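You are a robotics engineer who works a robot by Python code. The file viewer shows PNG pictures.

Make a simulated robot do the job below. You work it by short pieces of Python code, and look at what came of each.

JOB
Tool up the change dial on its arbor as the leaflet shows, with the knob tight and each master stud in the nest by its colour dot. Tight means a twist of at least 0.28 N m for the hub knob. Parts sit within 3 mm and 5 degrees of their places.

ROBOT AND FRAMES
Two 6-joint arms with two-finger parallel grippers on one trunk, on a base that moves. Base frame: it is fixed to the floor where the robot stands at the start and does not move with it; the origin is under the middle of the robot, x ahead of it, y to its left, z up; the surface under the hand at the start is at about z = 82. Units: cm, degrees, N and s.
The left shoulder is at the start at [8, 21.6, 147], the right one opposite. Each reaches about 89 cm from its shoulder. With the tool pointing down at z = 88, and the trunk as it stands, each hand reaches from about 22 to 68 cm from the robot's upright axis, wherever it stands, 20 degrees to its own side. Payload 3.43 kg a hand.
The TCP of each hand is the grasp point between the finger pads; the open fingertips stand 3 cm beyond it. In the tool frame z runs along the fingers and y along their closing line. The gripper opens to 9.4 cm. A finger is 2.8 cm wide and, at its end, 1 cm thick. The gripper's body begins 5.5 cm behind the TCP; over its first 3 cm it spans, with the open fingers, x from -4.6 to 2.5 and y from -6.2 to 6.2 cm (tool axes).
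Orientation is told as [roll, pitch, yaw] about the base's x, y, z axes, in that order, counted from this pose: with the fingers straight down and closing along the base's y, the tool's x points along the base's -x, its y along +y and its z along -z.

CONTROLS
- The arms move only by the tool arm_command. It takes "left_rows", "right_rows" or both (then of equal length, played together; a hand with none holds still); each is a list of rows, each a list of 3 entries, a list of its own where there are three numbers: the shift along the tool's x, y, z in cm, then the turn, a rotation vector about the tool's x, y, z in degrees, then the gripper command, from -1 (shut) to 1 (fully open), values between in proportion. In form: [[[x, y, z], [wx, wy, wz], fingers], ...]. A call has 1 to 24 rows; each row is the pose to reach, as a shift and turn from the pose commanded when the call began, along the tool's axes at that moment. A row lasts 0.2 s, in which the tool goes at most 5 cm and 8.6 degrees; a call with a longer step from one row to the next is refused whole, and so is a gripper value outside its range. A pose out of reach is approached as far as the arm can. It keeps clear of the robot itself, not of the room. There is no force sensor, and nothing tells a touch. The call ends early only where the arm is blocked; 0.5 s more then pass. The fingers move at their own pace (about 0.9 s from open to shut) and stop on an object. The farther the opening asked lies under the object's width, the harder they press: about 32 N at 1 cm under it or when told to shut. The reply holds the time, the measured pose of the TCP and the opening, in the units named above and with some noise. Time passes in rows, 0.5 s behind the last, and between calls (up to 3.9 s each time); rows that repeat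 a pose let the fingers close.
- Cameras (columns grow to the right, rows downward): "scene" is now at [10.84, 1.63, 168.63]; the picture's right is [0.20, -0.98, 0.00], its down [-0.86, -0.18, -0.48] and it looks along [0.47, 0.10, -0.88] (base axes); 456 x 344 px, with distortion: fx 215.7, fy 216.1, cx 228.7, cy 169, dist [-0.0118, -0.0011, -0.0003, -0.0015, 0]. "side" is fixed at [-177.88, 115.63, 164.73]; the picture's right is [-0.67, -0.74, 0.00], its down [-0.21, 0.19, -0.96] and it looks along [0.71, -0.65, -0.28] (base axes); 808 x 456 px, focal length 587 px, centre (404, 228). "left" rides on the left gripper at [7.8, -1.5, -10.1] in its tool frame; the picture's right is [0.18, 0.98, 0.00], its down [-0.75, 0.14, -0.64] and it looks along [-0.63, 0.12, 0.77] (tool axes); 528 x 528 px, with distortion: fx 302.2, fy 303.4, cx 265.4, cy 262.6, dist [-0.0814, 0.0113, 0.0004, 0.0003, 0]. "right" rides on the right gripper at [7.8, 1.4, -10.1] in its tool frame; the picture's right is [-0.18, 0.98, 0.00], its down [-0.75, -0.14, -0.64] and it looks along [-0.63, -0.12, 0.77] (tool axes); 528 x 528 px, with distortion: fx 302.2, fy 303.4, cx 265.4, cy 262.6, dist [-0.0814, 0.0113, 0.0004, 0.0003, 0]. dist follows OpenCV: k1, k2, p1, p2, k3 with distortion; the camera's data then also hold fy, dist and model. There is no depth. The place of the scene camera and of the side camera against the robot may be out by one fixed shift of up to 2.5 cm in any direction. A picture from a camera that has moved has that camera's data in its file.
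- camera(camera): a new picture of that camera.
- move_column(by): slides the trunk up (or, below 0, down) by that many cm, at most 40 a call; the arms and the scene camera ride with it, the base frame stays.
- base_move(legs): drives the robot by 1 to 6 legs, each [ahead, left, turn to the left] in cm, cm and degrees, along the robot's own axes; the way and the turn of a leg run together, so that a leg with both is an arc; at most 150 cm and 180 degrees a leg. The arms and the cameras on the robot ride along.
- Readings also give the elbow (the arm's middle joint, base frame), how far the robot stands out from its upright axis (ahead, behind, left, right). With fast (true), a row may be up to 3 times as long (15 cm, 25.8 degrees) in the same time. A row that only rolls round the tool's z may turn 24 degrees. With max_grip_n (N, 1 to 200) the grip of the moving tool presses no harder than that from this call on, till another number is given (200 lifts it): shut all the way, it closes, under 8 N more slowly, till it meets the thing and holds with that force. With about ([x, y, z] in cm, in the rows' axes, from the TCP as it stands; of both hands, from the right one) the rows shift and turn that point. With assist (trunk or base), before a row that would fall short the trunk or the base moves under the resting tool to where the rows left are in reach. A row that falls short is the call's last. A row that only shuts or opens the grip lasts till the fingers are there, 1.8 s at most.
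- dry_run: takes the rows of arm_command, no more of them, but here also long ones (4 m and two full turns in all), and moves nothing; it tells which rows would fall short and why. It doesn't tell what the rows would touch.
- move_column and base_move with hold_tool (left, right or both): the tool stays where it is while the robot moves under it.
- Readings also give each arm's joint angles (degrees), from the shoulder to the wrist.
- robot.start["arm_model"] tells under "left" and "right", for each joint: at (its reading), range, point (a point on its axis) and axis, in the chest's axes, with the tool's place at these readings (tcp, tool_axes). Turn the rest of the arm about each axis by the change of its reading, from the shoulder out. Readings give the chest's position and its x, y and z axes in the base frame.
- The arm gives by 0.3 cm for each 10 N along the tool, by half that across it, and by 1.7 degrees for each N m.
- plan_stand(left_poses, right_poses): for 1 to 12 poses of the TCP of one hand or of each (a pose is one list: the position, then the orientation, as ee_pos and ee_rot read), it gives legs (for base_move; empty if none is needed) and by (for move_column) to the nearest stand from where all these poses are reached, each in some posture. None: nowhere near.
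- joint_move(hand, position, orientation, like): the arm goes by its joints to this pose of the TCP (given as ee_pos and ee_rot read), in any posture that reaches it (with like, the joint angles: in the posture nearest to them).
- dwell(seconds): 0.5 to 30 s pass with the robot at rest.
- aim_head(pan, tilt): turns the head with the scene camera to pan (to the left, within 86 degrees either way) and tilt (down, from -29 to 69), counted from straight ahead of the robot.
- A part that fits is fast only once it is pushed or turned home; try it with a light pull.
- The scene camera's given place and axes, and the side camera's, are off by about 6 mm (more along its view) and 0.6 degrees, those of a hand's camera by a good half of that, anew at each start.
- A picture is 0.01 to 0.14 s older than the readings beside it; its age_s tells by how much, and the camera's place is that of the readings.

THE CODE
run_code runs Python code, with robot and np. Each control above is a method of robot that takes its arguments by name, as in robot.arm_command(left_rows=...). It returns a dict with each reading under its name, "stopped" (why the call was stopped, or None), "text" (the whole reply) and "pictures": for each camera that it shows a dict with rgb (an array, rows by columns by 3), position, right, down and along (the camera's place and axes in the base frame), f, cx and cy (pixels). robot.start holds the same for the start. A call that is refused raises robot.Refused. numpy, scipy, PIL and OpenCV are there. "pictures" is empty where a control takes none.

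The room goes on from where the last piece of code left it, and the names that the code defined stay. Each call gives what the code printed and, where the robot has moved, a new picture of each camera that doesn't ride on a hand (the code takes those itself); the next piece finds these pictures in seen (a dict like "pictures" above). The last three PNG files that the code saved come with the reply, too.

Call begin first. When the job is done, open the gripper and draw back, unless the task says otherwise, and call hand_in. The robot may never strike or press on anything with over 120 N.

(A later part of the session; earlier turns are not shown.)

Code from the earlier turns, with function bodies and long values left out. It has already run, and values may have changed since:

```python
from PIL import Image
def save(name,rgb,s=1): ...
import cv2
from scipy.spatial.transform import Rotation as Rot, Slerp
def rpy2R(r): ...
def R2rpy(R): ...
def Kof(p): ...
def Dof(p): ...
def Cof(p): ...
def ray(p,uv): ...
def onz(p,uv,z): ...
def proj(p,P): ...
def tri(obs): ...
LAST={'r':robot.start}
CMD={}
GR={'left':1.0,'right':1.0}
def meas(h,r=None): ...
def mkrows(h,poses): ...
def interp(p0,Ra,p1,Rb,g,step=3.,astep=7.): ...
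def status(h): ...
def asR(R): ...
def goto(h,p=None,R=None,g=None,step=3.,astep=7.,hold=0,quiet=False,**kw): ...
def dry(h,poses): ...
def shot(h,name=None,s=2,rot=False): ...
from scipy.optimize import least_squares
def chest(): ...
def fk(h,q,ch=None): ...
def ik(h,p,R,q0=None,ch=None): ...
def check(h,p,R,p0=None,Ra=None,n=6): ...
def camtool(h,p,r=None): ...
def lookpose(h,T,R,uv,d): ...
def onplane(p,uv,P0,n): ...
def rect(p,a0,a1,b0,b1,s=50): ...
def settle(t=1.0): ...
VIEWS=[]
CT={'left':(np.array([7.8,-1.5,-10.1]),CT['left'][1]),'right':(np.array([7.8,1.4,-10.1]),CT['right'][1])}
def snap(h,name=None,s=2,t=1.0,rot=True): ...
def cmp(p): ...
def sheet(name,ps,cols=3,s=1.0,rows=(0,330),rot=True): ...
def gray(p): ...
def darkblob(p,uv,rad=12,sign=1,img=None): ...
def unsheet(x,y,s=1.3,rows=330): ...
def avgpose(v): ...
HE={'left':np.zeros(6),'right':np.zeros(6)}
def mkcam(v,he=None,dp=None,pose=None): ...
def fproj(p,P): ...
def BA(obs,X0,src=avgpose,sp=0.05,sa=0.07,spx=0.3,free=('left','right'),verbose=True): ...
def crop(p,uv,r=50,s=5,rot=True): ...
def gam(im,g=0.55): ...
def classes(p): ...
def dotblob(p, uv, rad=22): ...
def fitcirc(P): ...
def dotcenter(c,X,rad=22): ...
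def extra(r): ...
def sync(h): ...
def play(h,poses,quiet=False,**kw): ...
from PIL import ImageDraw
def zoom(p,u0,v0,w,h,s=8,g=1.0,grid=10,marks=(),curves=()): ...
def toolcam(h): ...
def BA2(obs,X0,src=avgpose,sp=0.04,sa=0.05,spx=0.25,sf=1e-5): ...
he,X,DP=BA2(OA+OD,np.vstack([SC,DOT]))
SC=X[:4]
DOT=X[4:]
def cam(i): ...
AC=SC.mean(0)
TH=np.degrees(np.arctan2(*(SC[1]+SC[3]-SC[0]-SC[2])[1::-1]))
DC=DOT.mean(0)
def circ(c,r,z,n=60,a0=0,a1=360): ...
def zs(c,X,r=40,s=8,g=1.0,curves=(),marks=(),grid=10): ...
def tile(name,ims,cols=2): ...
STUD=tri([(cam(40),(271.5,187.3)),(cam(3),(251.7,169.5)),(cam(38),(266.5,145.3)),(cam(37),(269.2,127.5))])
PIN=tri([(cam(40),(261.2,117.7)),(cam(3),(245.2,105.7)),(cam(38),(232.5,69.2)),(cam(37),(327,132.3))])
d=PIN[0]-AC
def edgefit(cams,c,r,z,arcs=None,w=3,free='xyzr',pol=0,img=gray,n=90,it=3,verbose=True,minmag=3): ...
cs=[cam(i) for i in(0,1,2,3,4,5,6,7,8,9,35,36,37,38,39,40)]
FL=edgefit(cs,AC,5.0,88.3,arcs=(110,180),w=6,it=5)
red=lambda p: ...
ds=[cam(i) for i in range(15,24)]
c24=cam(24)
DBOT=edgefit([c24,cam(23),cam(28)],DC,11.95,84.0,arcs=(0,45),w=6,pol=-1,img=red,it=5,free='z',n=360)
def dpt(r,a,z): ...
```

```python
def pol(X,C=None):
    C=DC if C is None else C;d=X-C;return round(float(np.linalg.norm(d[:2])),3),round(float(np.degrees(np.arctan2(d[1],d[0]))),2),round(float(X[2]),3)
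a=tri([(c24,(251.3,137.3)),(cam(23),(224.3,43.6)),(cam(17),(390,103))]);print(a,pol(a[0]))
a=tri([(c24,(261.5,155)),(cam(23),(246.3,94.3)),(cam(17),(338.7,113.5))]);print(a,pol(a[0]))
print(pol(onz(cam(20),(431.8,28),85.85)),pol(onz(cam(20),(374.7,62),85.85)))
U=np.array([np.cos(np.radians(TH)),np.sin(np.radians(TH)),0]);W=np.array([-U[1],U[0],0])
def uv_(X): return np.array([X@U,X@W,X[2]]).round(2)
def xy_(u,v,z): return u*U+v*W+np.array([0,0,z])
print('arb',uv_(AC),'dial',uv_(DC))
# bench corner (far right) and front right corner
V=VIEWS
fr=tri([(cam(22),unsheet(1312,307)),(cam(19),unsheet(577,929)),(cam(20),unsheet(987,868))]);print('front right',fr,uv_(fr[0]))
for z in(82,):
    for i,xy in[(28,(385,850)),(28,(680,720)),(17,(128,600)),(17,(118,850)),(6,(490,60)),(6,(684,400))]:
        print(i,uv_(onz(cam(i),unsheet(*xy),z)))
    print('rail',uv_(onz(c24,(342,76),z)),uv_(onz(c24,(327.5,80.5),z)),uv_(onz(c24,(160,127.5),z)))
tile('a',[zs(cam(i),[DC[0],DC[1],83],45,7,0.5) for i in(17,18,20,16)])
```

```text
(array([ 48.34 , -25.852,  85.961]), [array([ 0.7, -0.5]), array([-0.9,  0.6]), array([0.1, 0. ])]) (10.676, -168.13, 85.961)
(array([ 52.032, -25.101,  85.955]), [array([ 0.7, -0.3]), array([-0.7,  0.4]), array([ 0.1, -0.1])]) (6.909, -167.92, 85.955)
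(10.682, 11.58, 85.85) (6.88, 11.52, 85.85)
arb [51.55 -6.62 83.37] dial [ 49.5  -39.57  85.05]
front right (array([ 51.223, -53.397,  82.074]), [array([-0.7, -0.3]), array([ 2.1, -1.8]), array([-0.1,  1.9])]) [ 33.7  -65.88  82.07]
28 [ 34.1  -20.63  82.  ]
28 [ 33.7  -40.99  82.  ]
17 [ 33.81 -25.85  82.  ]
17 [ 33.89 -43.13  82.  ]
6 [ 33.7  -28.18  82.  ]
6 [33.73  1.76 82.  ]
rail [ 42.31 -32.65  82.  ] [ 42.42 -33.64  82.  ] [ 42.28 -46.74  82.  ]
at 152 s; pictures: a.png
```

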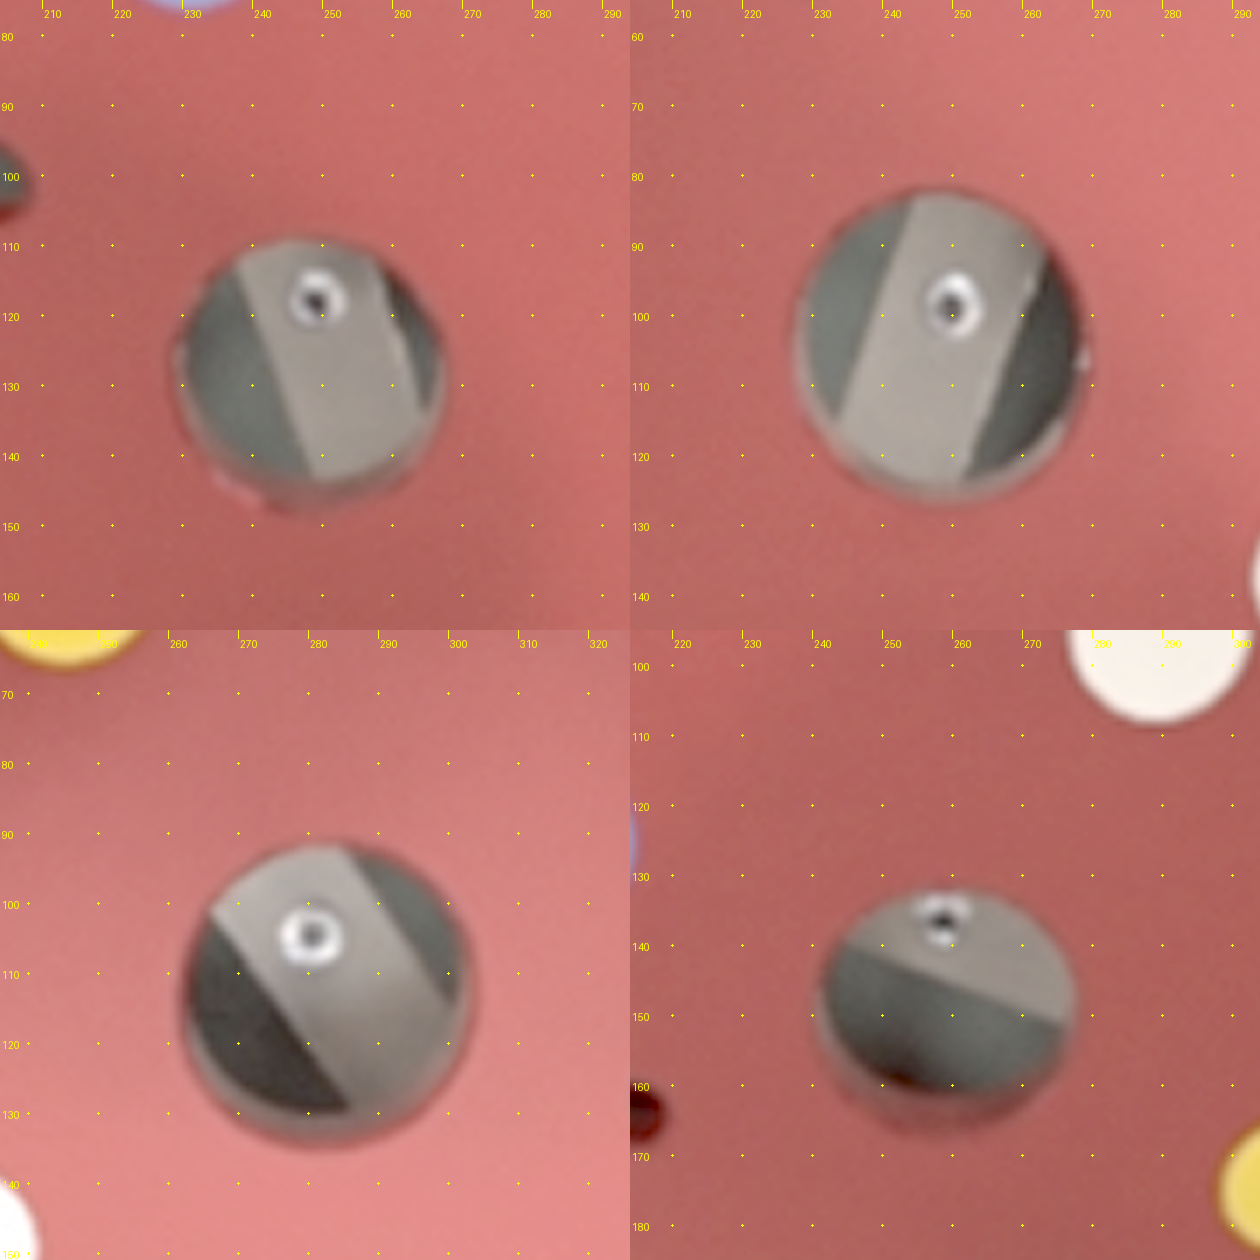

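```python
print(check('right',[50,-10,97],[0,0,90]))
goto('right',[48,-8,99],[0,-8,40],quiet=True)
goto('right',[50,-10,97],[0,0,90],g=-0.55,hold=2)
rpy=[0,-75,-90]
P=lookpose('left',[50,-10,106],rpy,(265,160),36);print(P,P+rpy2R(rpy)@CT['left'][0])
print(check('left',[48,30,103],[0,-40,-40]),check('left',P,rpy,[48,30,103],[0,-40,-40]))
dry('left',[([48,30,103],[0,-40,-40]),(P,rpy)])
```

```text
(array([ -15.5,   13.3,    0. ,   92.1,   -0. , -105.5,  -74.5]), 0, 9.5)
right t 155.2 pos [50.09 -9.92 96.93] rot [-0.1, 0.0, 89.8] open 2.1 err [ 0.09  0.08 -0.07] aerr [-0.  -0.1 -0.2] q [-15.4, 13.3, 0.0, 92.2, 0.0, -105.5, -74.4] stopped None
[ 49.078  13.951 107.203] [ 47.578  25.726 102.282]
(array([ 29.6,  -0.5,   0. , 111.6,  37.2, -93.8, -61.2]), 0, 10.1) (array([  16.6,   11.5,    0. ,   85.6,   76.5, -107.9,  -87.2]), 0, 7.1)
every row is in reach
at 155 s; pictures: scene, side
```

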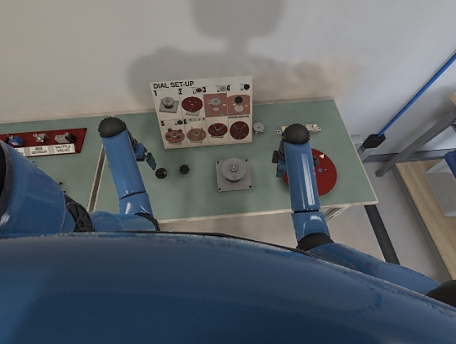

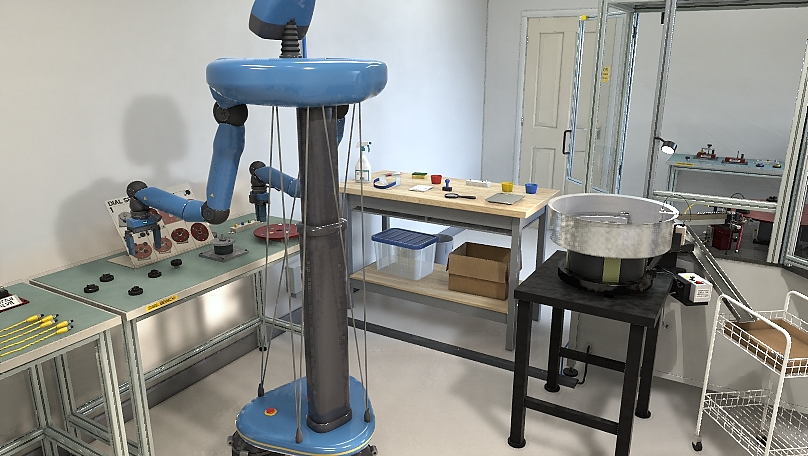

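```python
goto('left',[48,30,103],[0,-40,-40],quiet=True);goto('left',P,rpy,quiet=True)
def planeview(c,O,ea,eb,a0,a1,b0,b1,s=40,g=1.0,grid=1):
    a,b=np.meshgrid(np.arange(a0,a1,1/s),np.arange(b0,b1,1/s))
    Pp=O+a[...,None]*ea+b[...,None]*eb
    uv=fproj(c,Pp.reshape(-1,3)).reshape(a.shape+(2,)).astype(np.float32)
    o=Image.fromarray(gam(cv2.remap(np.asarray(c['rgb']).astype(np.uint8),uv[...,0],uv[...,1],cv2.INTER_CUBIC),g));d=ImageDraw.Draw(o)
    if grid:
        for x in np.arange(np.ceil(a0/grid)*grid,a1,grid):
            d.text(((x-a0)*s-4,0),'%g'%x,fill=(255,255,0))
            for y in np.arange(np.ceil(b0/grid)*grid,b1,grid): d.ellipse([(x-a0)*s-1,(y-b0)*s-1,(x-a0)*s+1,(y-b0)*s+1],fill=(255,255,0) if x%5 or y%5 else (255,0,255))
        for y in np.arange(np.ceil(b0/grid)*grid,b1,grid): d.text((0,(y-b0)*s-5),'%g'%y,fill=(255,255,0))
    return np.array(o)
v1=snap('left');pr_,Rr=meas('right')
i1=planeview(mkcam(v1),pr_,Rr[:,1],Rr[:,2],-9,9,-22,4,36,0.7)
goto('right',None,[0,0,0],quiet=True)
v2=snap('left');pr_,Rr=meas('right')
i2=planeview(mkcam(v2),pr_,Rr[:,0],Rr[:,2],-7,12,-22,4,36,0.7)
save('a',np.hstack([i1,i2]));sheet('b',[v1,v2],2,1.3)
```

```text
at 165 s; pictures: scene, side, a.png, b.png
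```

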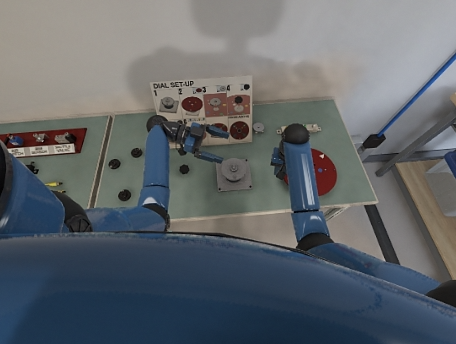

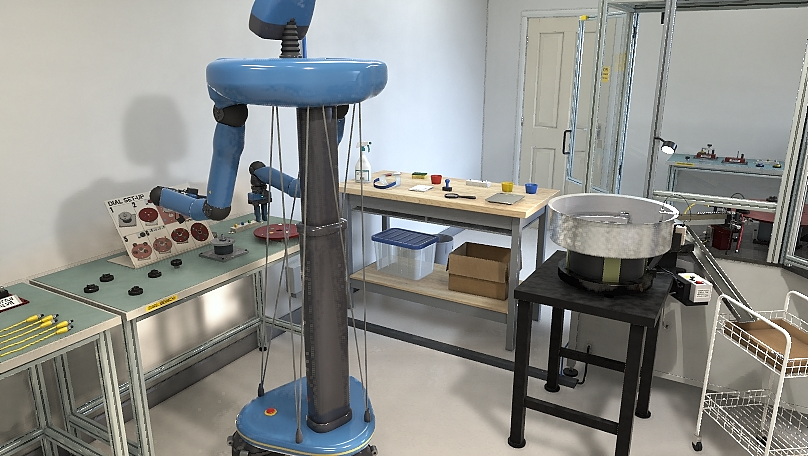

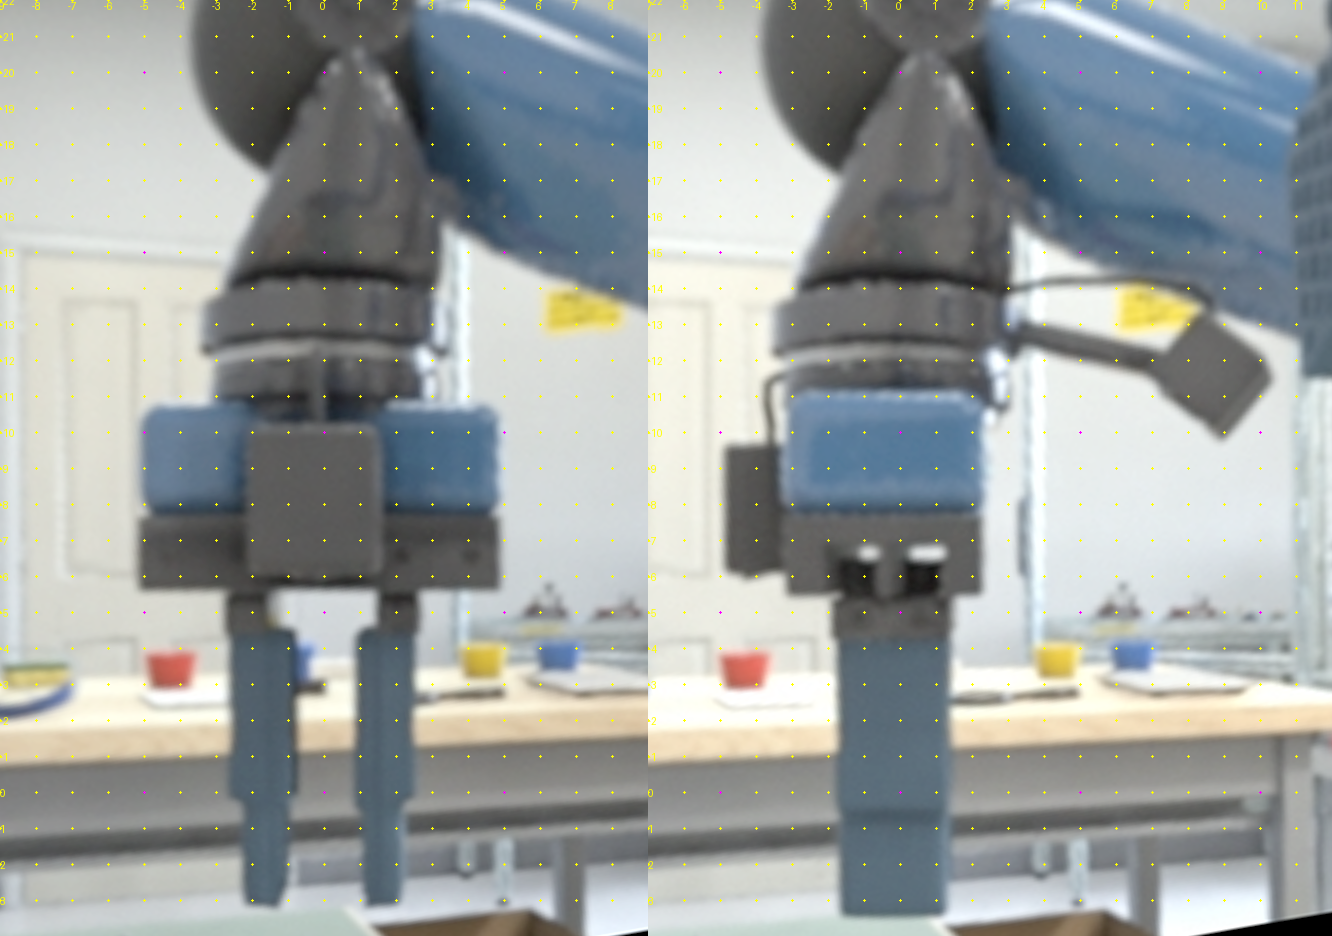

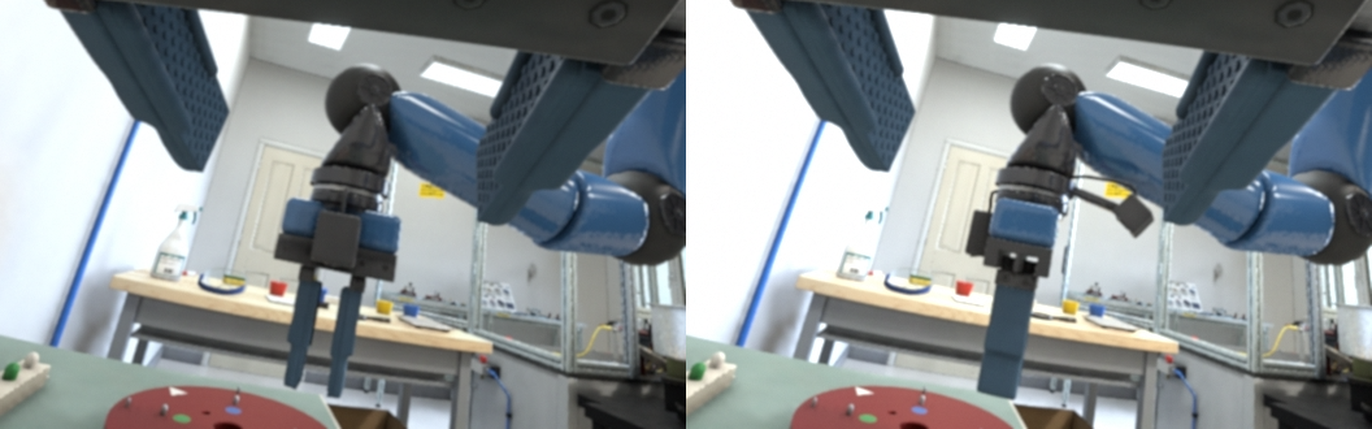

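```python
goto('left',[48,30,103],[0,-40,-40],quiet=True);goto('left',[45,38,98],[0,-25,0],quiet=True)
goto('right',[52,-16,94],[0,-5,10],g=0.4,quiet=True)
r=robot.move_column(by=-6,hold_tool='both');LAST['r']=r;print(extra(r));settle()
for h in('left','right'): status(h)
print(chest()[0])
def Rside(phi,pitch=0,up=True):
    z=np.array([np.cos(np.radians(phi))*np.cos(np.radians(pitch)),np.sin(np.radians(phi))*np.cos(np.radians(pitch)),np.sin(np.radians(pitch))])
    x=np.cross([0,0,1.],z);x/=np.linalg.norm(x)
    if not up: x=-x
    return np.c_[x,np.cross(z,x),z]
def dirv(a): return np.array([np.cos(np.radians(a)),np.sin(np.radians(a)),0])
AC=np.array([51.275,8.485,88.62])
for up in(True,False):
    Pg=xy_(38.5,-39.6,84.6);Rg=Rside(TH,0,up);print(R2rpy(Rg))
    q=np.array([27,0,0,45,70,-55,0.])
    for q7 in(-90,90):
        q[6]=q7;print(up,ik('right',Pg,Rg,q),ik('right',Pg-7*U,Rg,q))
    for phi in(26.8,36.8,41.8):
        q=np.array([-20,0,0,60,30,-50,90. if up else -90]);print(phi,ik('right',AC-9*dirv(phi)+[0,0,.5],Rside(phi,0,up),q))
```

```text
[]
left t 172.8 pos [45.02 38.06 97.94] rot [0.1, -25.0, -0.2] open 9.42 err [ 0.02  0.06 -0.06] aerr [ 0.09 -0.   -0.16] q [30.1, -1.2, 0.0, 119.1, 12.3, -95.8, -26.6] stopped None
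right t 172.8 pos [ 52.09 -15.94  94.2 ] rot [-0.2, -5.1, 9.6] open 6.62 err [0.09 0.06 0.2 ] aerr [-0.18 -0.13 -0.42] q [-7.2, 12.6, 0.0, 98.2, 0.1, -105.7, -2.4] stopped None
[  0.05   0.05 141.15]
[ 90.      0.    -73.281]
True (array([ 28.5,  -7.9,   0. ,  65.5, 118. , -53.5, -41.8]), 0.0, 46.0) (array([ 43.5, -14.2,   0. ,  71. , 107.4, -65.5, -37.1]), 0.0, 49.5)
True (array([ 28.5,  -7.9,   0. ,  65.5, 118. , -53.5, -41.8]), 0.0, 46.0) (array([ 43.5, -14.2,   0. ,  71. , 107.4, -65.5, -37.1]), 0.0, 49.5)
26.8 (array([-44.7, -12.1,   0. ,  79. ,  39.4,  28.9,  54.2]), 0.0, 53.9)
36.8 (array([-32.1, -13. ,   0. ,  79.8, -11.7,  23.6, 100.7]), 0.0, 53.0)
41.8 (array([-26. , -12.3,   0. ,  79.3, 144.1, -27.7, -57.3]), 0.0, 19.9)
[-90.      0.    106.719]
False (array([  28.5,   -7.9,    0. ,   65.5,  118. ,  -53.5, -221.8]), 0.0, -49.8) (array([  43.5,  -14.2,    0. ,   71. ,  107.4,  -65.5, -217.1]), 0.0, -45.1)
False (array([ 28.5,  -7.9,   0. ,  65.5, 118. , -53.5, 138.2]), 0.0, 33.8) (array([ 43.5, -14.2,   0. ,  71. , 107.4, -65.5, 142.9]), 0.0, 29.1)
26.8 (array([ -44.7,  -12.1,    0. ,   79. ,   39.4,   28.9, -125.8]), 0.0, 46.2)
36.8 (array([-32.2, -13. ,   0. ,  79.8, -11.7,  23.6, -79.3]), 0.0, 53.0)
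41.8 (array([ -26. ,  -12.3,    0. ,   79.3,  144.1,  -27.7, -237.4]), 0.0, -65.4)
at 173 s; pictures: scene, side
```

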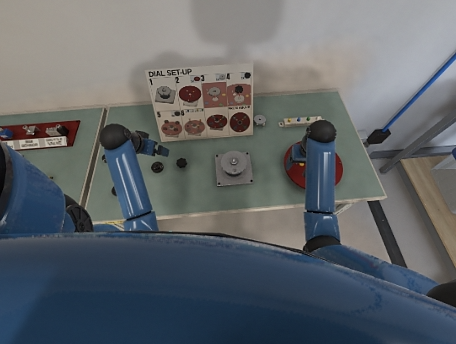

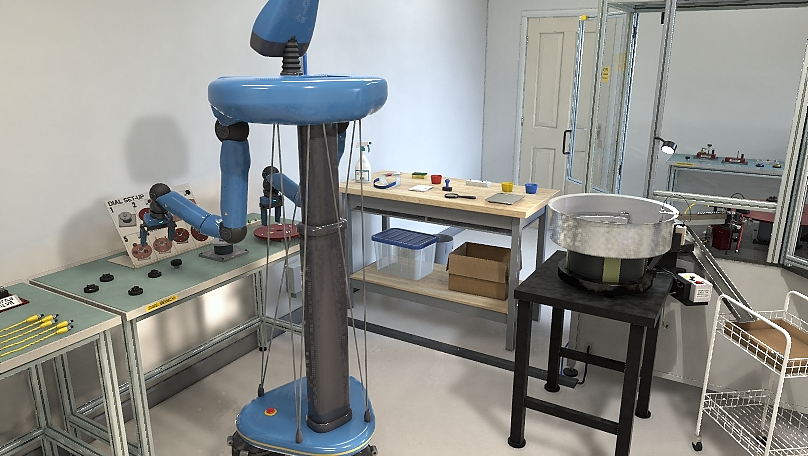

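```python
def pose6(P,R): return [[float(x) for x in P],[float(x) for x in R2rpy(asR(R))]]
Rg=Rside(TH)
for phi in(36.8,41.8,81.8):
    poses=[pose6(Pg-7*U,Rg),pose6(Pg,Rg),pose6(Pg+[0,0,9],Rg),pose6(AC-9*dirv(phi)+[0,0,5],Rside(phi)),pose6(AC-9*dirv(phi)+[0,0,.5],Rside(phi)),pose6(AC-16*dirv(phi)+[0,0,.5],Rside(phi))]
    try: r=robot.plan_stand(right_poses=poses)
    except robot.Refused as e:
        print(e); r=robot.plan_stand(right_poses=[a+b for a,b in poses])
    print(phi,r['text'],[k for k in r])
```

```text
a pose must be a list of 6 entries
36.8 legs: [[-7.5, 0.0, 0.0]]
by: -10.0 ['stopped', 'text', 'legs', 'by', 'pictures']
a pose must be a list of 6 entries
41.8 legs: [[-7.5, 0.0, 0.0]]
by: -10.0 ['stopped', 'text', 'legs', 'by', 'pictures']
a pose must be a list of 6 entries
81.8 legs: [[0.0, 0.0, -15.0]]
by: -20.0 ['stopped', 'text', 'legs', 'by', 'pictures']
at 173 s; pictures: scene, side
```

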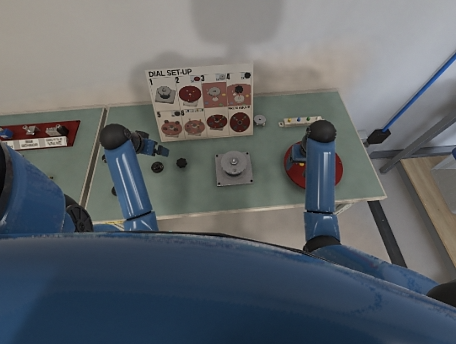

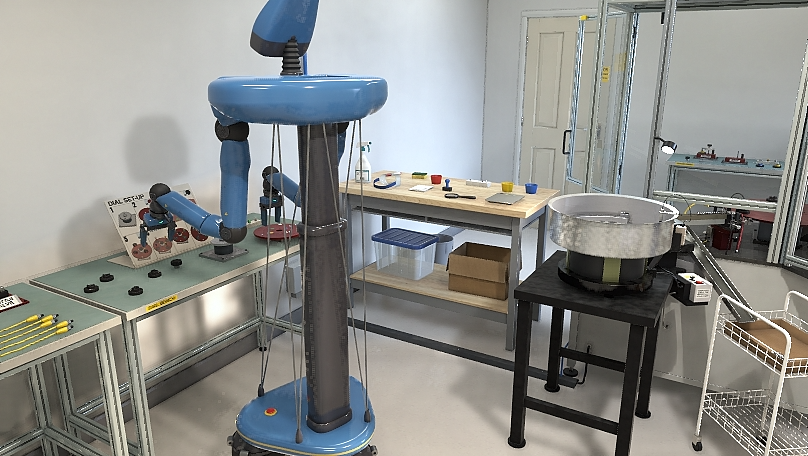

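```python
DC=np.array([58.785,-23.66,85.0])
def gval(o): return float(np.clip(o/9.41*2-1,-1,1))
aB=-78.33
Pd=DC+8.75*dirv(aB)+[0,0,3.25]
yaw0=aB+90
print(check('right',Pd+[0,0,5],[0,0,yaw0]),ik('right',Pd,[0,0,yaw0]))
goto('right',Pd+[0,0,5],[0,0,yaw0],g=gval(6.0))
goto('right',Pd+[0,0,1.2],step=1.5)
v=snap('right');cmp(v)
def dialpose(c,guess,zfix=85.0,rad=22):
    # guess=(cx,cy,angle of yellow); planar fit from dots
    out=[]
    for k in range(4):
        X=np.array([guess[0],guess[1],zfix+.04])+4.888*dirv(guess[2]-90*k);uv=proj(c,X)
        if not(10<uv[0]<518 and 10<uv[1]<300): continue
        d=dotcenter(c,X,rad)
        if d and d[2]<0.025 and abs(d[1]-.91)<.05: out.append((k,onz(c,d[0],X[2])))
    if len(out)<2: return None,out
    f=lambda x:np.concatenate([x[:2]+4.888*dirv(x[2]-90*k)[:2]-P[:2] for k,P in out])
    s=least_squares(f,np.array(guess,float));return s.x,[k for k,_ in out],np.abs(s.fun).max().round(3)
print(dialpose(mkcam(v),[*DC[:2],101.67],rad=34))
save('a',v['rgb'][::-1,::-1][180:],2.4)
```

```text
(array([ 11.5,  30.7,   0. ,  69.2,  -0. , -99.9, -23.2]), 0, 9.4) (array([ 11.5,  30.9,   0. ,  59.9,  -0. , -90.8, -23.2]), 0.0, 24.2)
right t 174.7 pos [ 60.57 -32.27  93.37] rot [0.1, -0.3, 11.7] open 6.0 err [ 0.015 -0.041  0.12 ] aerr [ 0.16 -0.27  0.03] q [11.6, 30.7, 0.0, 69.3, 0.3, -99.9, -23.3] stopped None
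right t 175.8 pos [ 60.62 -32.16  89.52] rot [0.1, -0.3, 11.7] open 6.0 err [0.065 0.069 0.07 ] aerr [ 0.16 -0.27  0.03] q [11.5, 30.7, 0.0, 62.6, 0.2, -93.0, -23.2] stopped None
43 cam [0.15 0.25 0.18] [ 0.02 -0.22 -0.04] ee [0.04 0.09 0.09] [ 0.16 -0.27  0.03] fk [0.02 0.06 0.04] [ 0.17 -0.23  0.04] chest [  0.05   0.04 141.15]
(array([ 58.784, -23.676, 101.732]), [1, 3], np.float64(0.012))
at 177 s; pictures: scene, side, a.png
```

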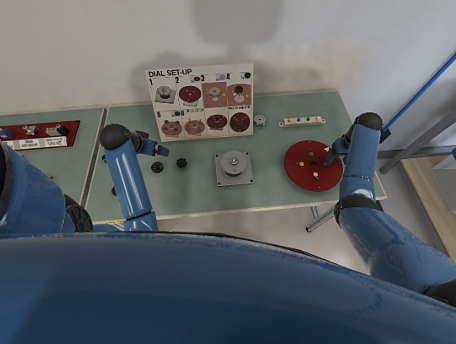

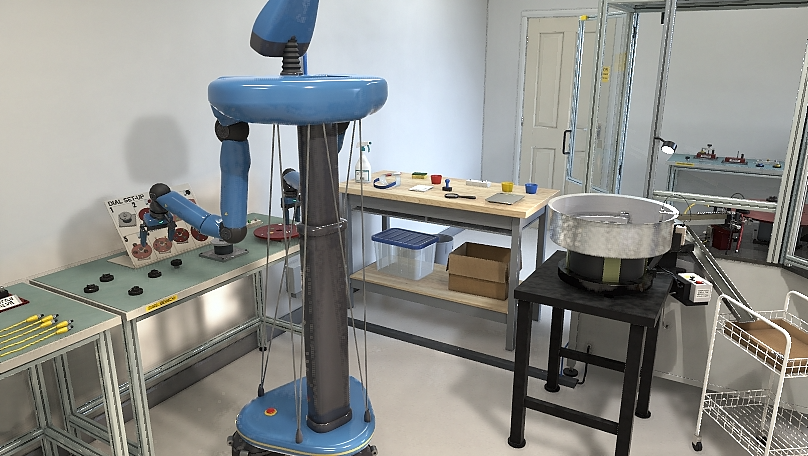

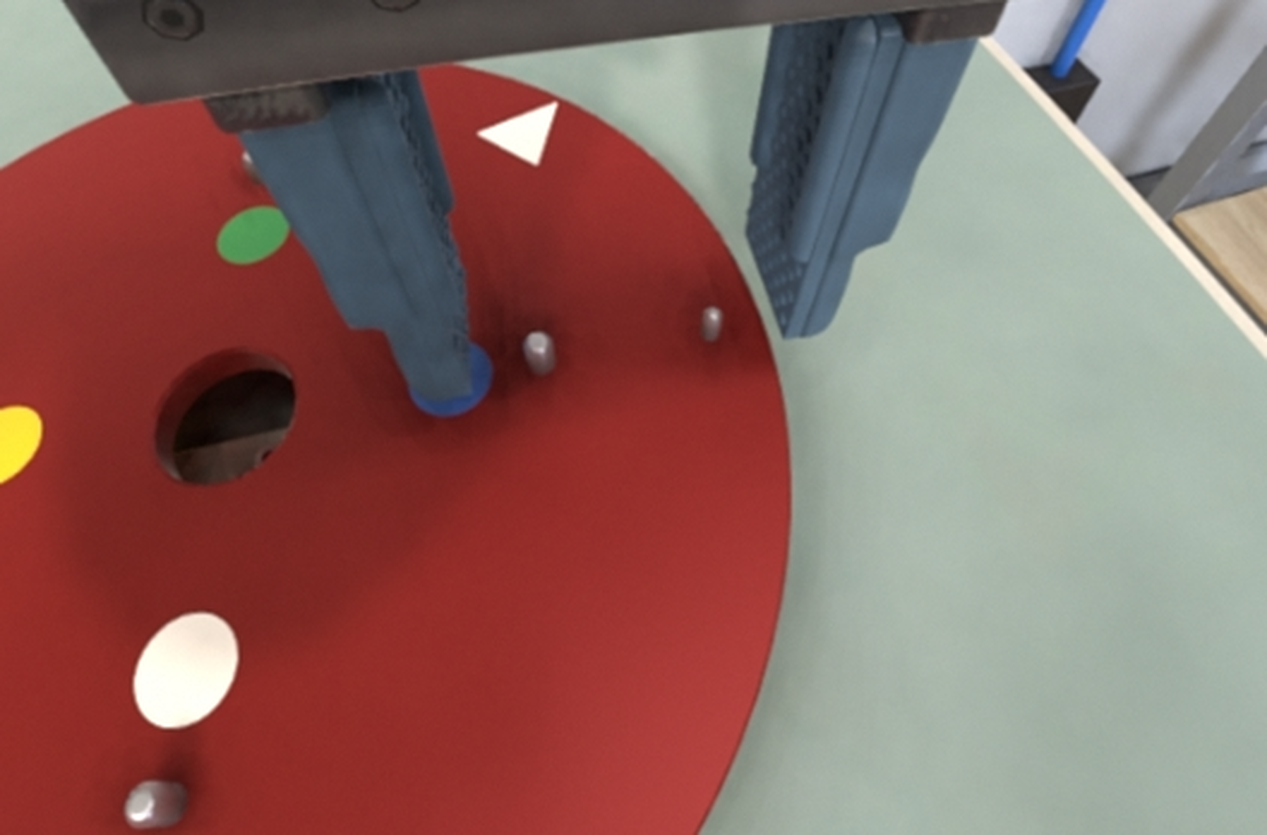

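```python
goto('right',Pd+[-.05,-.1,-.08],g=gval(5.0),step=0.6,hold=1)
goto('right',g=gval(4.3),hold=2);goto('right',g=gval(3.2),hold=3)
v=snap('right');cmp(v);print(v['open'],dialpose(mkcam(v),[*DC[:2],101.67],rad=36))
P0,Rr0=CMD['right'];DC1=xy_(47.5,-39.57,85.0);TOT=-144.9
def dragpose(f):
    Rz=Rot.from_euler('z',TOT*f,degrees=True).as_matrix()
    return DC+(DC1-DC)*f+Rz@(P0-DC),Rz@Rr0,GR['right']
print([ik('right',*dragpose(f)[:2])[2] for f in np.linspace(0,1,6)])
play('right',[dragpose(f) for f in np.linspace(0,20/144.9,8)[1:]])
f=20/144.9
v=snap('right');cmp(v);g=[*(DC+(DC1-DC)*f)[:2],101.67+TOT*f];print(v['open'],g,dialpose(mkcam(v),g,rad=36))
save('a',v['rgb'][::-1,::-1][180:],2.4)
```

```text
right t 177.6 pos [ 60.53 -32.16  88.09] rot [0.1, -0.2, 11.7] open 5.0 err [ 0.025  0.169 -0.08 ] aerr [ 0.14 -0.18  0.03] q [11.5, 30.8, 0.0, 60.0, 0.2, -90.6, -23.2] stopped None
right t 178.8 pos [ 60.56 -32.21  88.07] rot [0.1, -0.2, 11.7] open 4.34 err [ 0.055  0.119 -0.1  ] aerr [ 0.14 -0.18  0.03] q [11.5, 30.8, 0.0, 59.9, 0.2, -90.5, -23.2] stopped None
right t 180.2 pos [ 60.61 -32.13  88.27] rot [0.1, -0.2, 11.7] open 4.26 err [0.105 0.199 0.1  ] aerr [ 0.14 -0.18  0.03] q [11.5, 30.9, 0.0, 59.9, 0.1, -90.6, -23.2] stopped None
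44 cam [0.33 0.25 0.07] [ 0.03 -0.05 -0.04] ee [0.11 0.2  0.1 ] [ 0.14 -0.18  0.03] fk [0.11 0.12 0.04] [ 0.07 -0.21  0.03] chest [  0.06   0.03 141.15]
4.26 (array([ 58.882, -23.597, 101.729]), [1, 3], np.float64(0.001))
[24.3, 18.7, 15.2, 13.5, 13.3, 14.2]
right t 183.0 pos [ 57.26 -32.58  88.21] rot [0.2, -0.4, -8.2] open 4.26 err [ 0.087 -0.106  0.04 ] aerr [ 0.14 -0.42  0.13] q [12.6, 24.5, 0.0, 70.3, 0.3, -94.5, -4.4] stopped None
45 cam [0.19 0.1  0.15] [ 0.13 -0.19  0.07] ee [ 0.09 -0.11  0.04] [ 0.14 -0.42  0.13] fk [0.09 0.02 0.03] [ 0.24 -0.36  0.05] chest [  0.03   0.03 141.15]
4.25 [np.float64(58.521456674919854), np.float64(-23.738973631630657), 81.67] (None, [(1, array([ 62.76 , -24.052,  85.04 ]))])
at 184 s; pictures: scene, side, a.png
```

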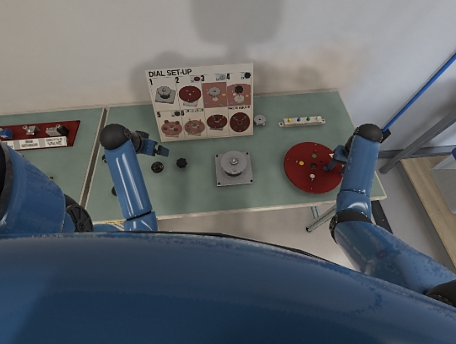

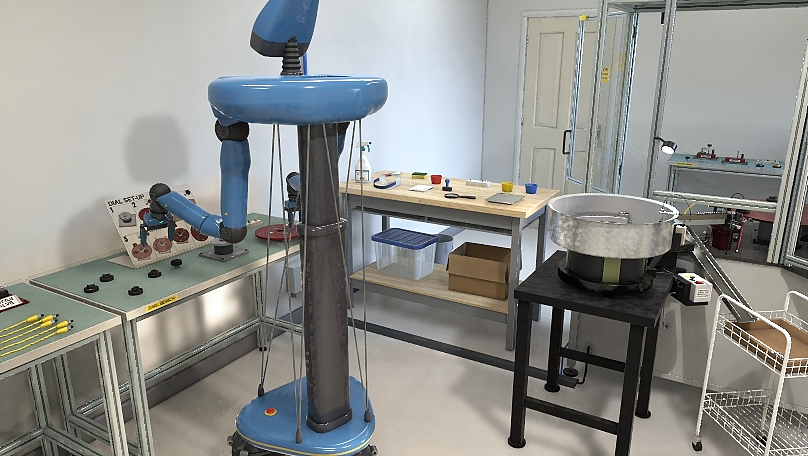

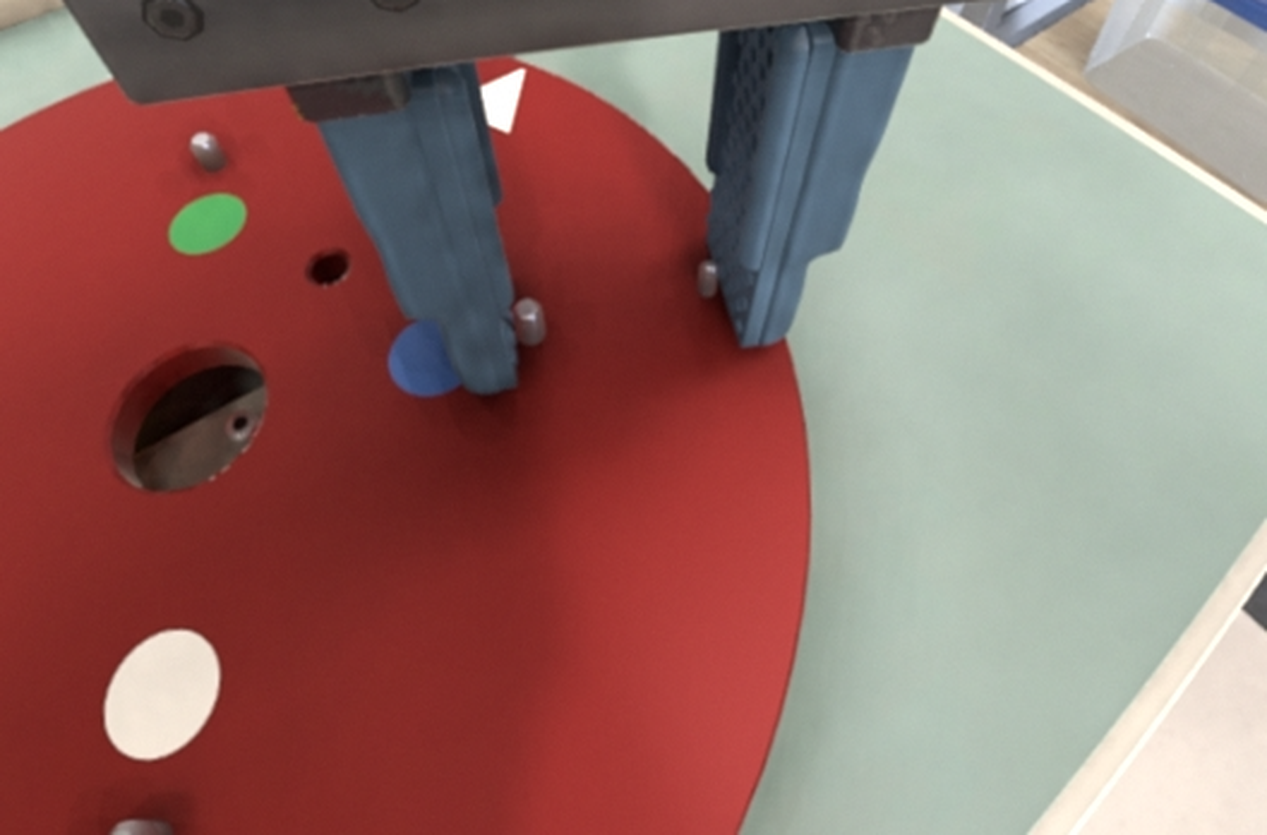

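```python
def finddots(c,z,guess,maxd=9.,vmax=330):
    im=np.asarray(c['rgb']).astype(np.uint8);R,G,B=[im[...,i].astype(float) for i in range(3)]
    redm=((R>1.7*G)&(R>1.7*B)&(R>40)).astype(np.uint8)
    hsv=cv2.cvtColor(im,cv2.COLOR_RGB2HSV).astype(float);H,S,Vv=hsv[...,0]*2,hsv[...,1]/255,hsv[...,2]
    ms=[(H>30)&(H<65)&(S>.45)&(Vv>90),(H>95)&(H<160)&(S>.35)&(Vv>50),(H>205)&(H<240)&(S>.42)&(Vv>80),(S<.25)&(Vv>120)]
    out={}
    for k,m in enumerate(ms):
        m=cv2.morphologyEx(m.astype(np.uint8),cv2.MORPH_OPEN,np.ones((3,3),np.uint8));n,lab,st,ce=cv2.connectedComponentsWithStats(m)
        for i in range(1,n):
            if st[i,4]<40 or st[i,4]>4000 or ce[i][1]>vmax: continue
            X=onz(c,ce[i],z+.04)
            if np.linalg.norm(X[:2]-np.array(guess[:2]))>maxd: continue
            rad=int(max(st[i,2],st[i,3])*0.5+7)
            ct=dotblob(c,ce[i],rad)
            if ct is None: continue
            P=onz(c,ct,z+.04);xy,r,sd=fitcirc(P)
            if sd<0.04 and abs(r-.91)<.09 and (k not in out or sd<out[k][2]): out[k]=(np.r_[xy,z+.04],r,sd)
    return out
def dialpose(c,guess,z=85.0):
    o=finddots(c,z,guess)
    if len(o)<2: return None,o
    f=lambda x:np.concatenate([x[:2]+4.888*dirv(x[2]-90*k)[:2]-o[k][0][:2] for k in o])
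    s=least_squares(f,np.array(guess,float));return s.x,list(o),np.abs(s.fun).max().round(3)
print(dialpose(mkcam(v),g))
tile('a',[zoom(VIEWS[i],200,170,130,80,9) for i in(44,45)],1)
```

```text
(array([ 57.889, -23.768,  86.662]), [1, 3], np.float64(0.009))
at 184 s; pictures: a.png
```

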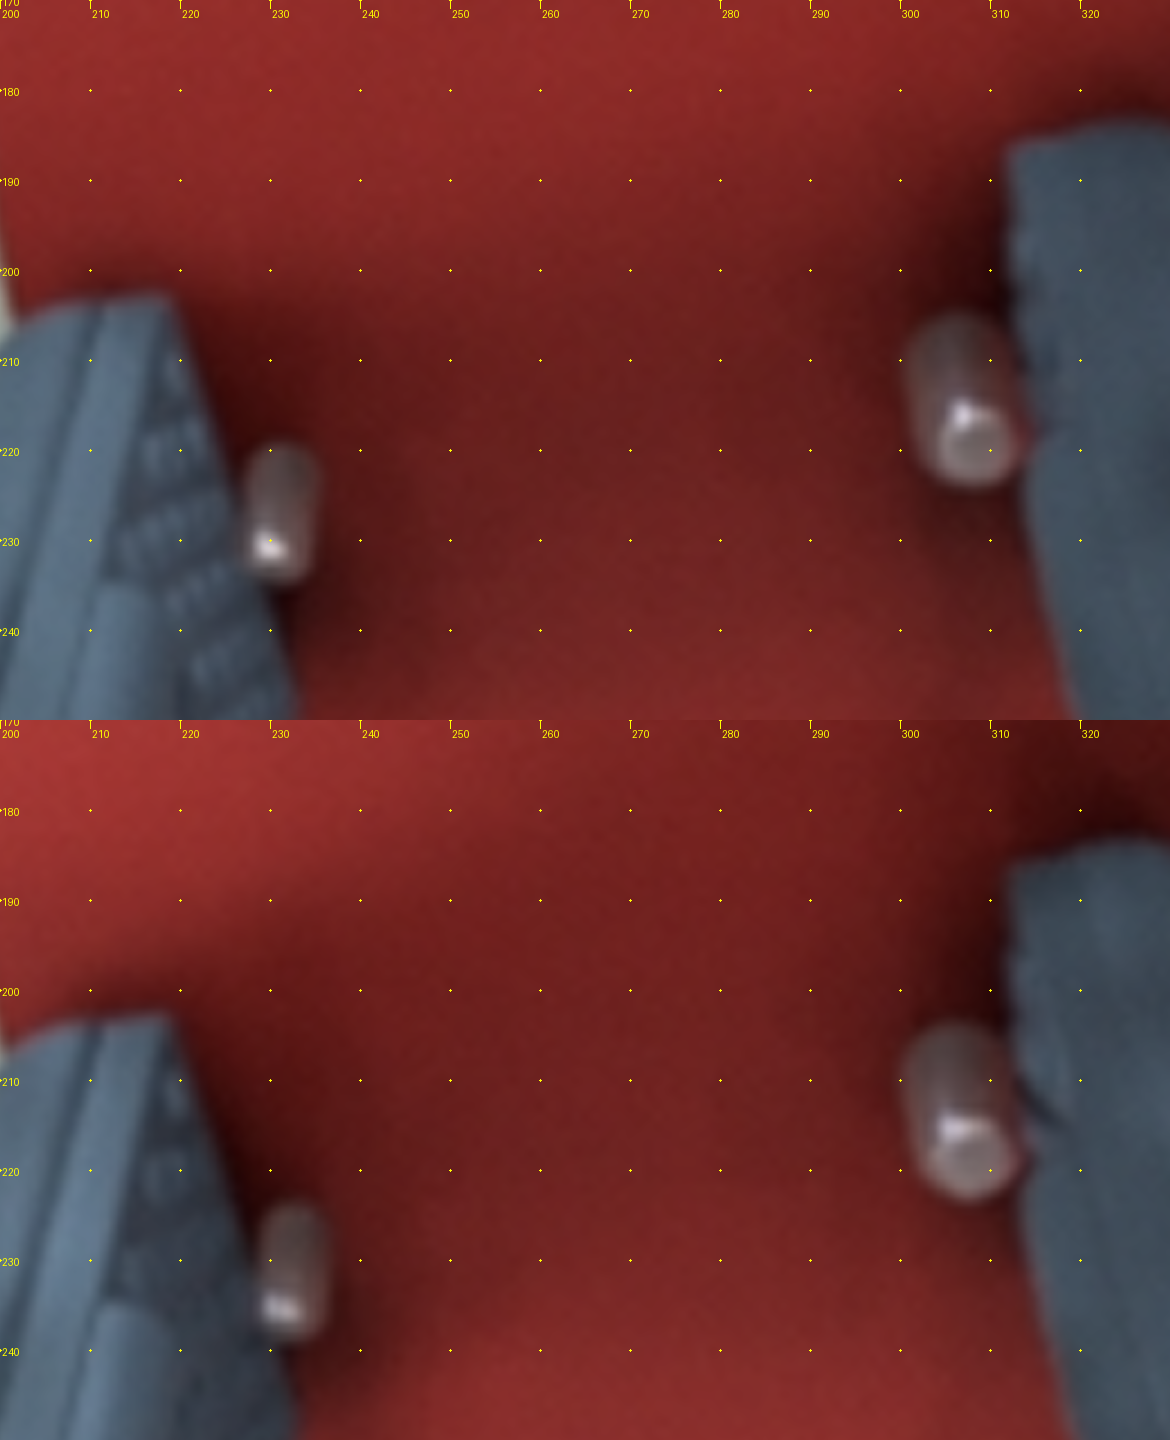

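```python
DS=np.array(dialpose(mkcam(v),g)[0])
def regrip():
    a=DS[2]-180
    goto('right',g=gval(5.2),hold=2,quiet=True)
    goto('right',np.array([DS[0],DS[1],88.15])+8.75*dirv(a)-[.05,.08,0],[0,0,a+90],step=1,astep=4,hold=1,quiet=True)
    goto('right',g=gval(4.3),hold=1,quiet=True);goto('right',g=-1,hold=3,quiet=True)
def turn(ang,shift,n):
    global DS
    P0,Rr0=CMD['right'];C=np.array([DS[0],DS[1],0]);ps=[]
    for f in np.linspace(0,1,n+1)[1:]:
        Rz=Rot.from_euler('z',ang*f,degrees=True).as_matrix();ps.append((C+np.array(shift)*f+Rz@(P0-C),Rz@Rr0,GR['right']))
    play('right',ps)
    v=snap('right',t=0.5);g=[DS[0]+shift[0],DS[1]+shift[1],DS[2]+ang];d=dialpose(mkcam(v),g);print('want',np.round(g,2),'got',d,'open',v['open'])
    DS=np.array(d[0]);print('uv',uv_(np.r_[DS[:2],0]),'hand yaw - dial',R2rpy(CMD['right'][1])[2]-(DS[2]-90))
    return v
regrip()
v=turn(-25,[0,0,0],5)
save('a',v['rgb'][::-1,::-1][180:],2)
```

```text
right t 189.7 pos [ 53.65 -31.47  88.14] rot [0.1, -0.4, -28.6] open 4.24 err [-0.006  0.051 -0.01 ] aerr [-0.1  -0.4  -0.26] q [12.3, 17.9, 0.0, 80.2, 0.1, -97.8, 16.3] stopped None
want [ 57.89 -23.77  61.66] got (array([ 56.785, -23.306,  70.177]), [1, 3], np.float64(0.025)) open 4.24
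uv [ 47.68 -38.66   0.  ] hand yaw - dial -8.515110852435853
at 190 s; pictures: scene, side, a.png
```

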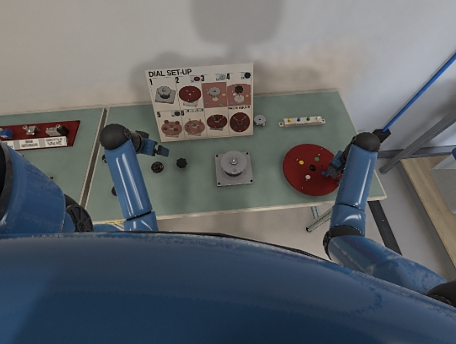

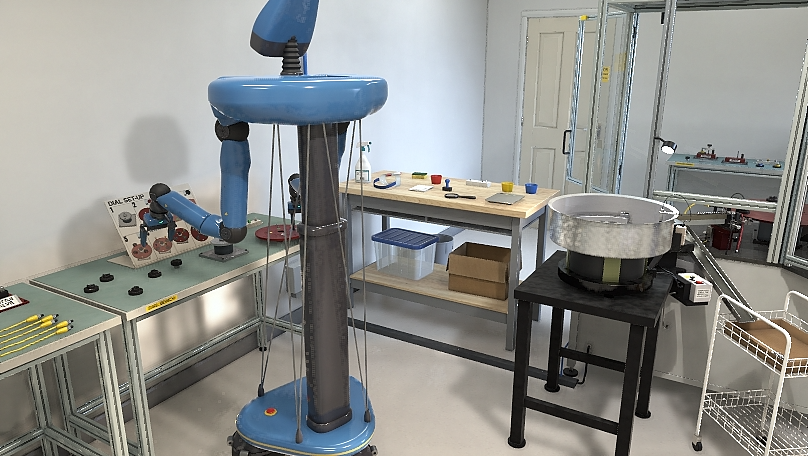

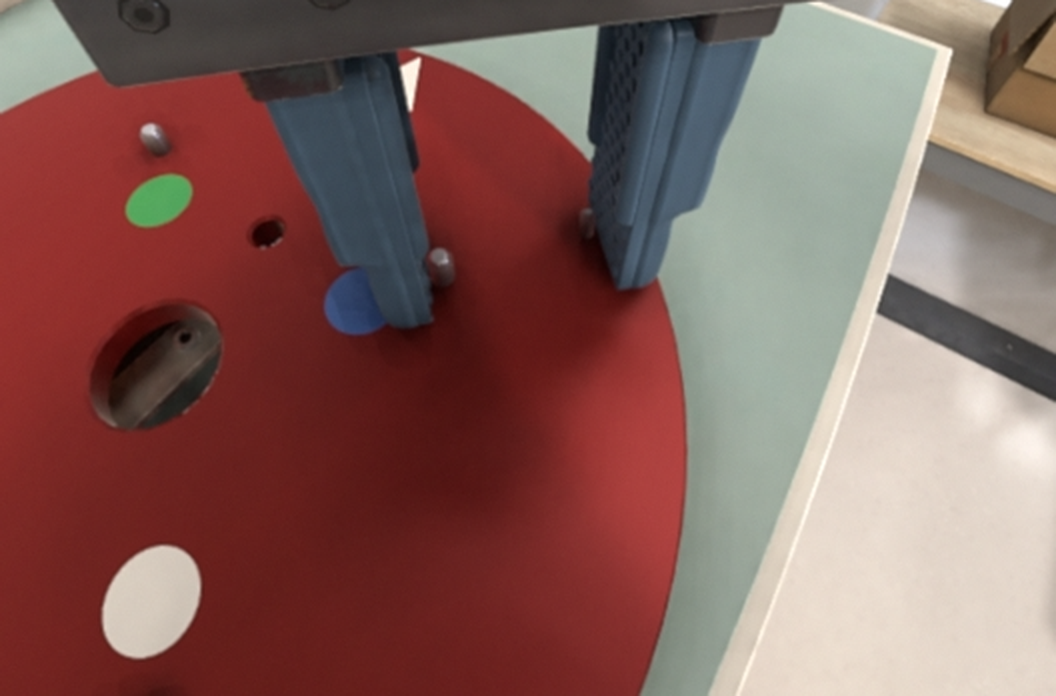

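```python
def release_up():
    goto('right',g=gval(5.6),hold=2,quiet=True);goto('right',CMD['right'][0]+[0,0,2.6],step=1.5,quiet=True)
def station(k):
    a=DS[2]-90*k;P=np.array([DS[0],DS[1],88.15])+8.75*dirv(a)-[.05,.08,0];rpy=[0,0,DS[2]-90]
    c=check('right',P+[0,0,2.6],rpy);assert c[1]<.05 and c[2]>2,c
    goto('right',P+[0,0,2.6],rpy,quiet=True);goto('right',P,step=1,hold=1,quiet=True)
    goto('right',g=gval(4.3),hold=1,quiet=True);goto('right',g=-1,hold=3)
def trail(k,ang,n,L=4.0):
    global DS
    P0,Rr0=CMD['right'];C=np.array([DS[0],DS[1],0]);I=C-L*dirv(DS[2]-90*k);ps=[]
    for f in np.linspace(0,1,n+1)[1:]:
        Rz=Rot.from_euler('z',ang*f,degrees=True).as_matrix();ps.append((I+Rz@(P0-I),Rz@Rr0,GR['right']))
    c=ik('right',ps[-1][0],ps[-1][1]);assert c[1]<.05 and c[2]>2,c
    play('right',ps);C1=I+Rz@(C-I)
    v=snap('right',t=0.5);g=[C1[0],C1[1],DS[2]+ang];d=dialpose(mkcam(v),g);print('want',np.round(g,2),'got',d,'open',v['open'])
    DS=np.array(d[0]);print('uv',uv_(np.r_[DS[:2],0]))
    return v
release_up();station(0);v=trail(0,-35,10)
save('a',v['rgb'][::-1,::-1][180:],2)
```

```text
right t 197.1 pos [ 59.88 -15.07  88.14] rot [0.0, -0.2, -20.0] open 4.26 err [ 0.178  0.085 -0.01 ] aerr [-0.07 -0.19 -0.18] q [-7.2, 27.8, 0.0, 64.8, -0.1, -92.4, 27.2] stopped None
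right t 200.2 pos [ 65.7  -19.8   88.23] rot [0.1, -0.2, -54.9] open 4.25 err [-0.063 -0.039  0.08 ] aerr [-0.11 -0.2  -0.08] q [-1.9, 41.1, 0.0, 41.7, -0.1, -82.6, 56.8] stopped None
want [ 58.7  -24.76  35.18] got (array([ 58.989, -25.136,  38.552]), [2, 3], np.float64(0.009)) open 4.25
uv [ 49.26 -41.04   0.  ]
at 201 s; pictures: scene, side, a.png
```

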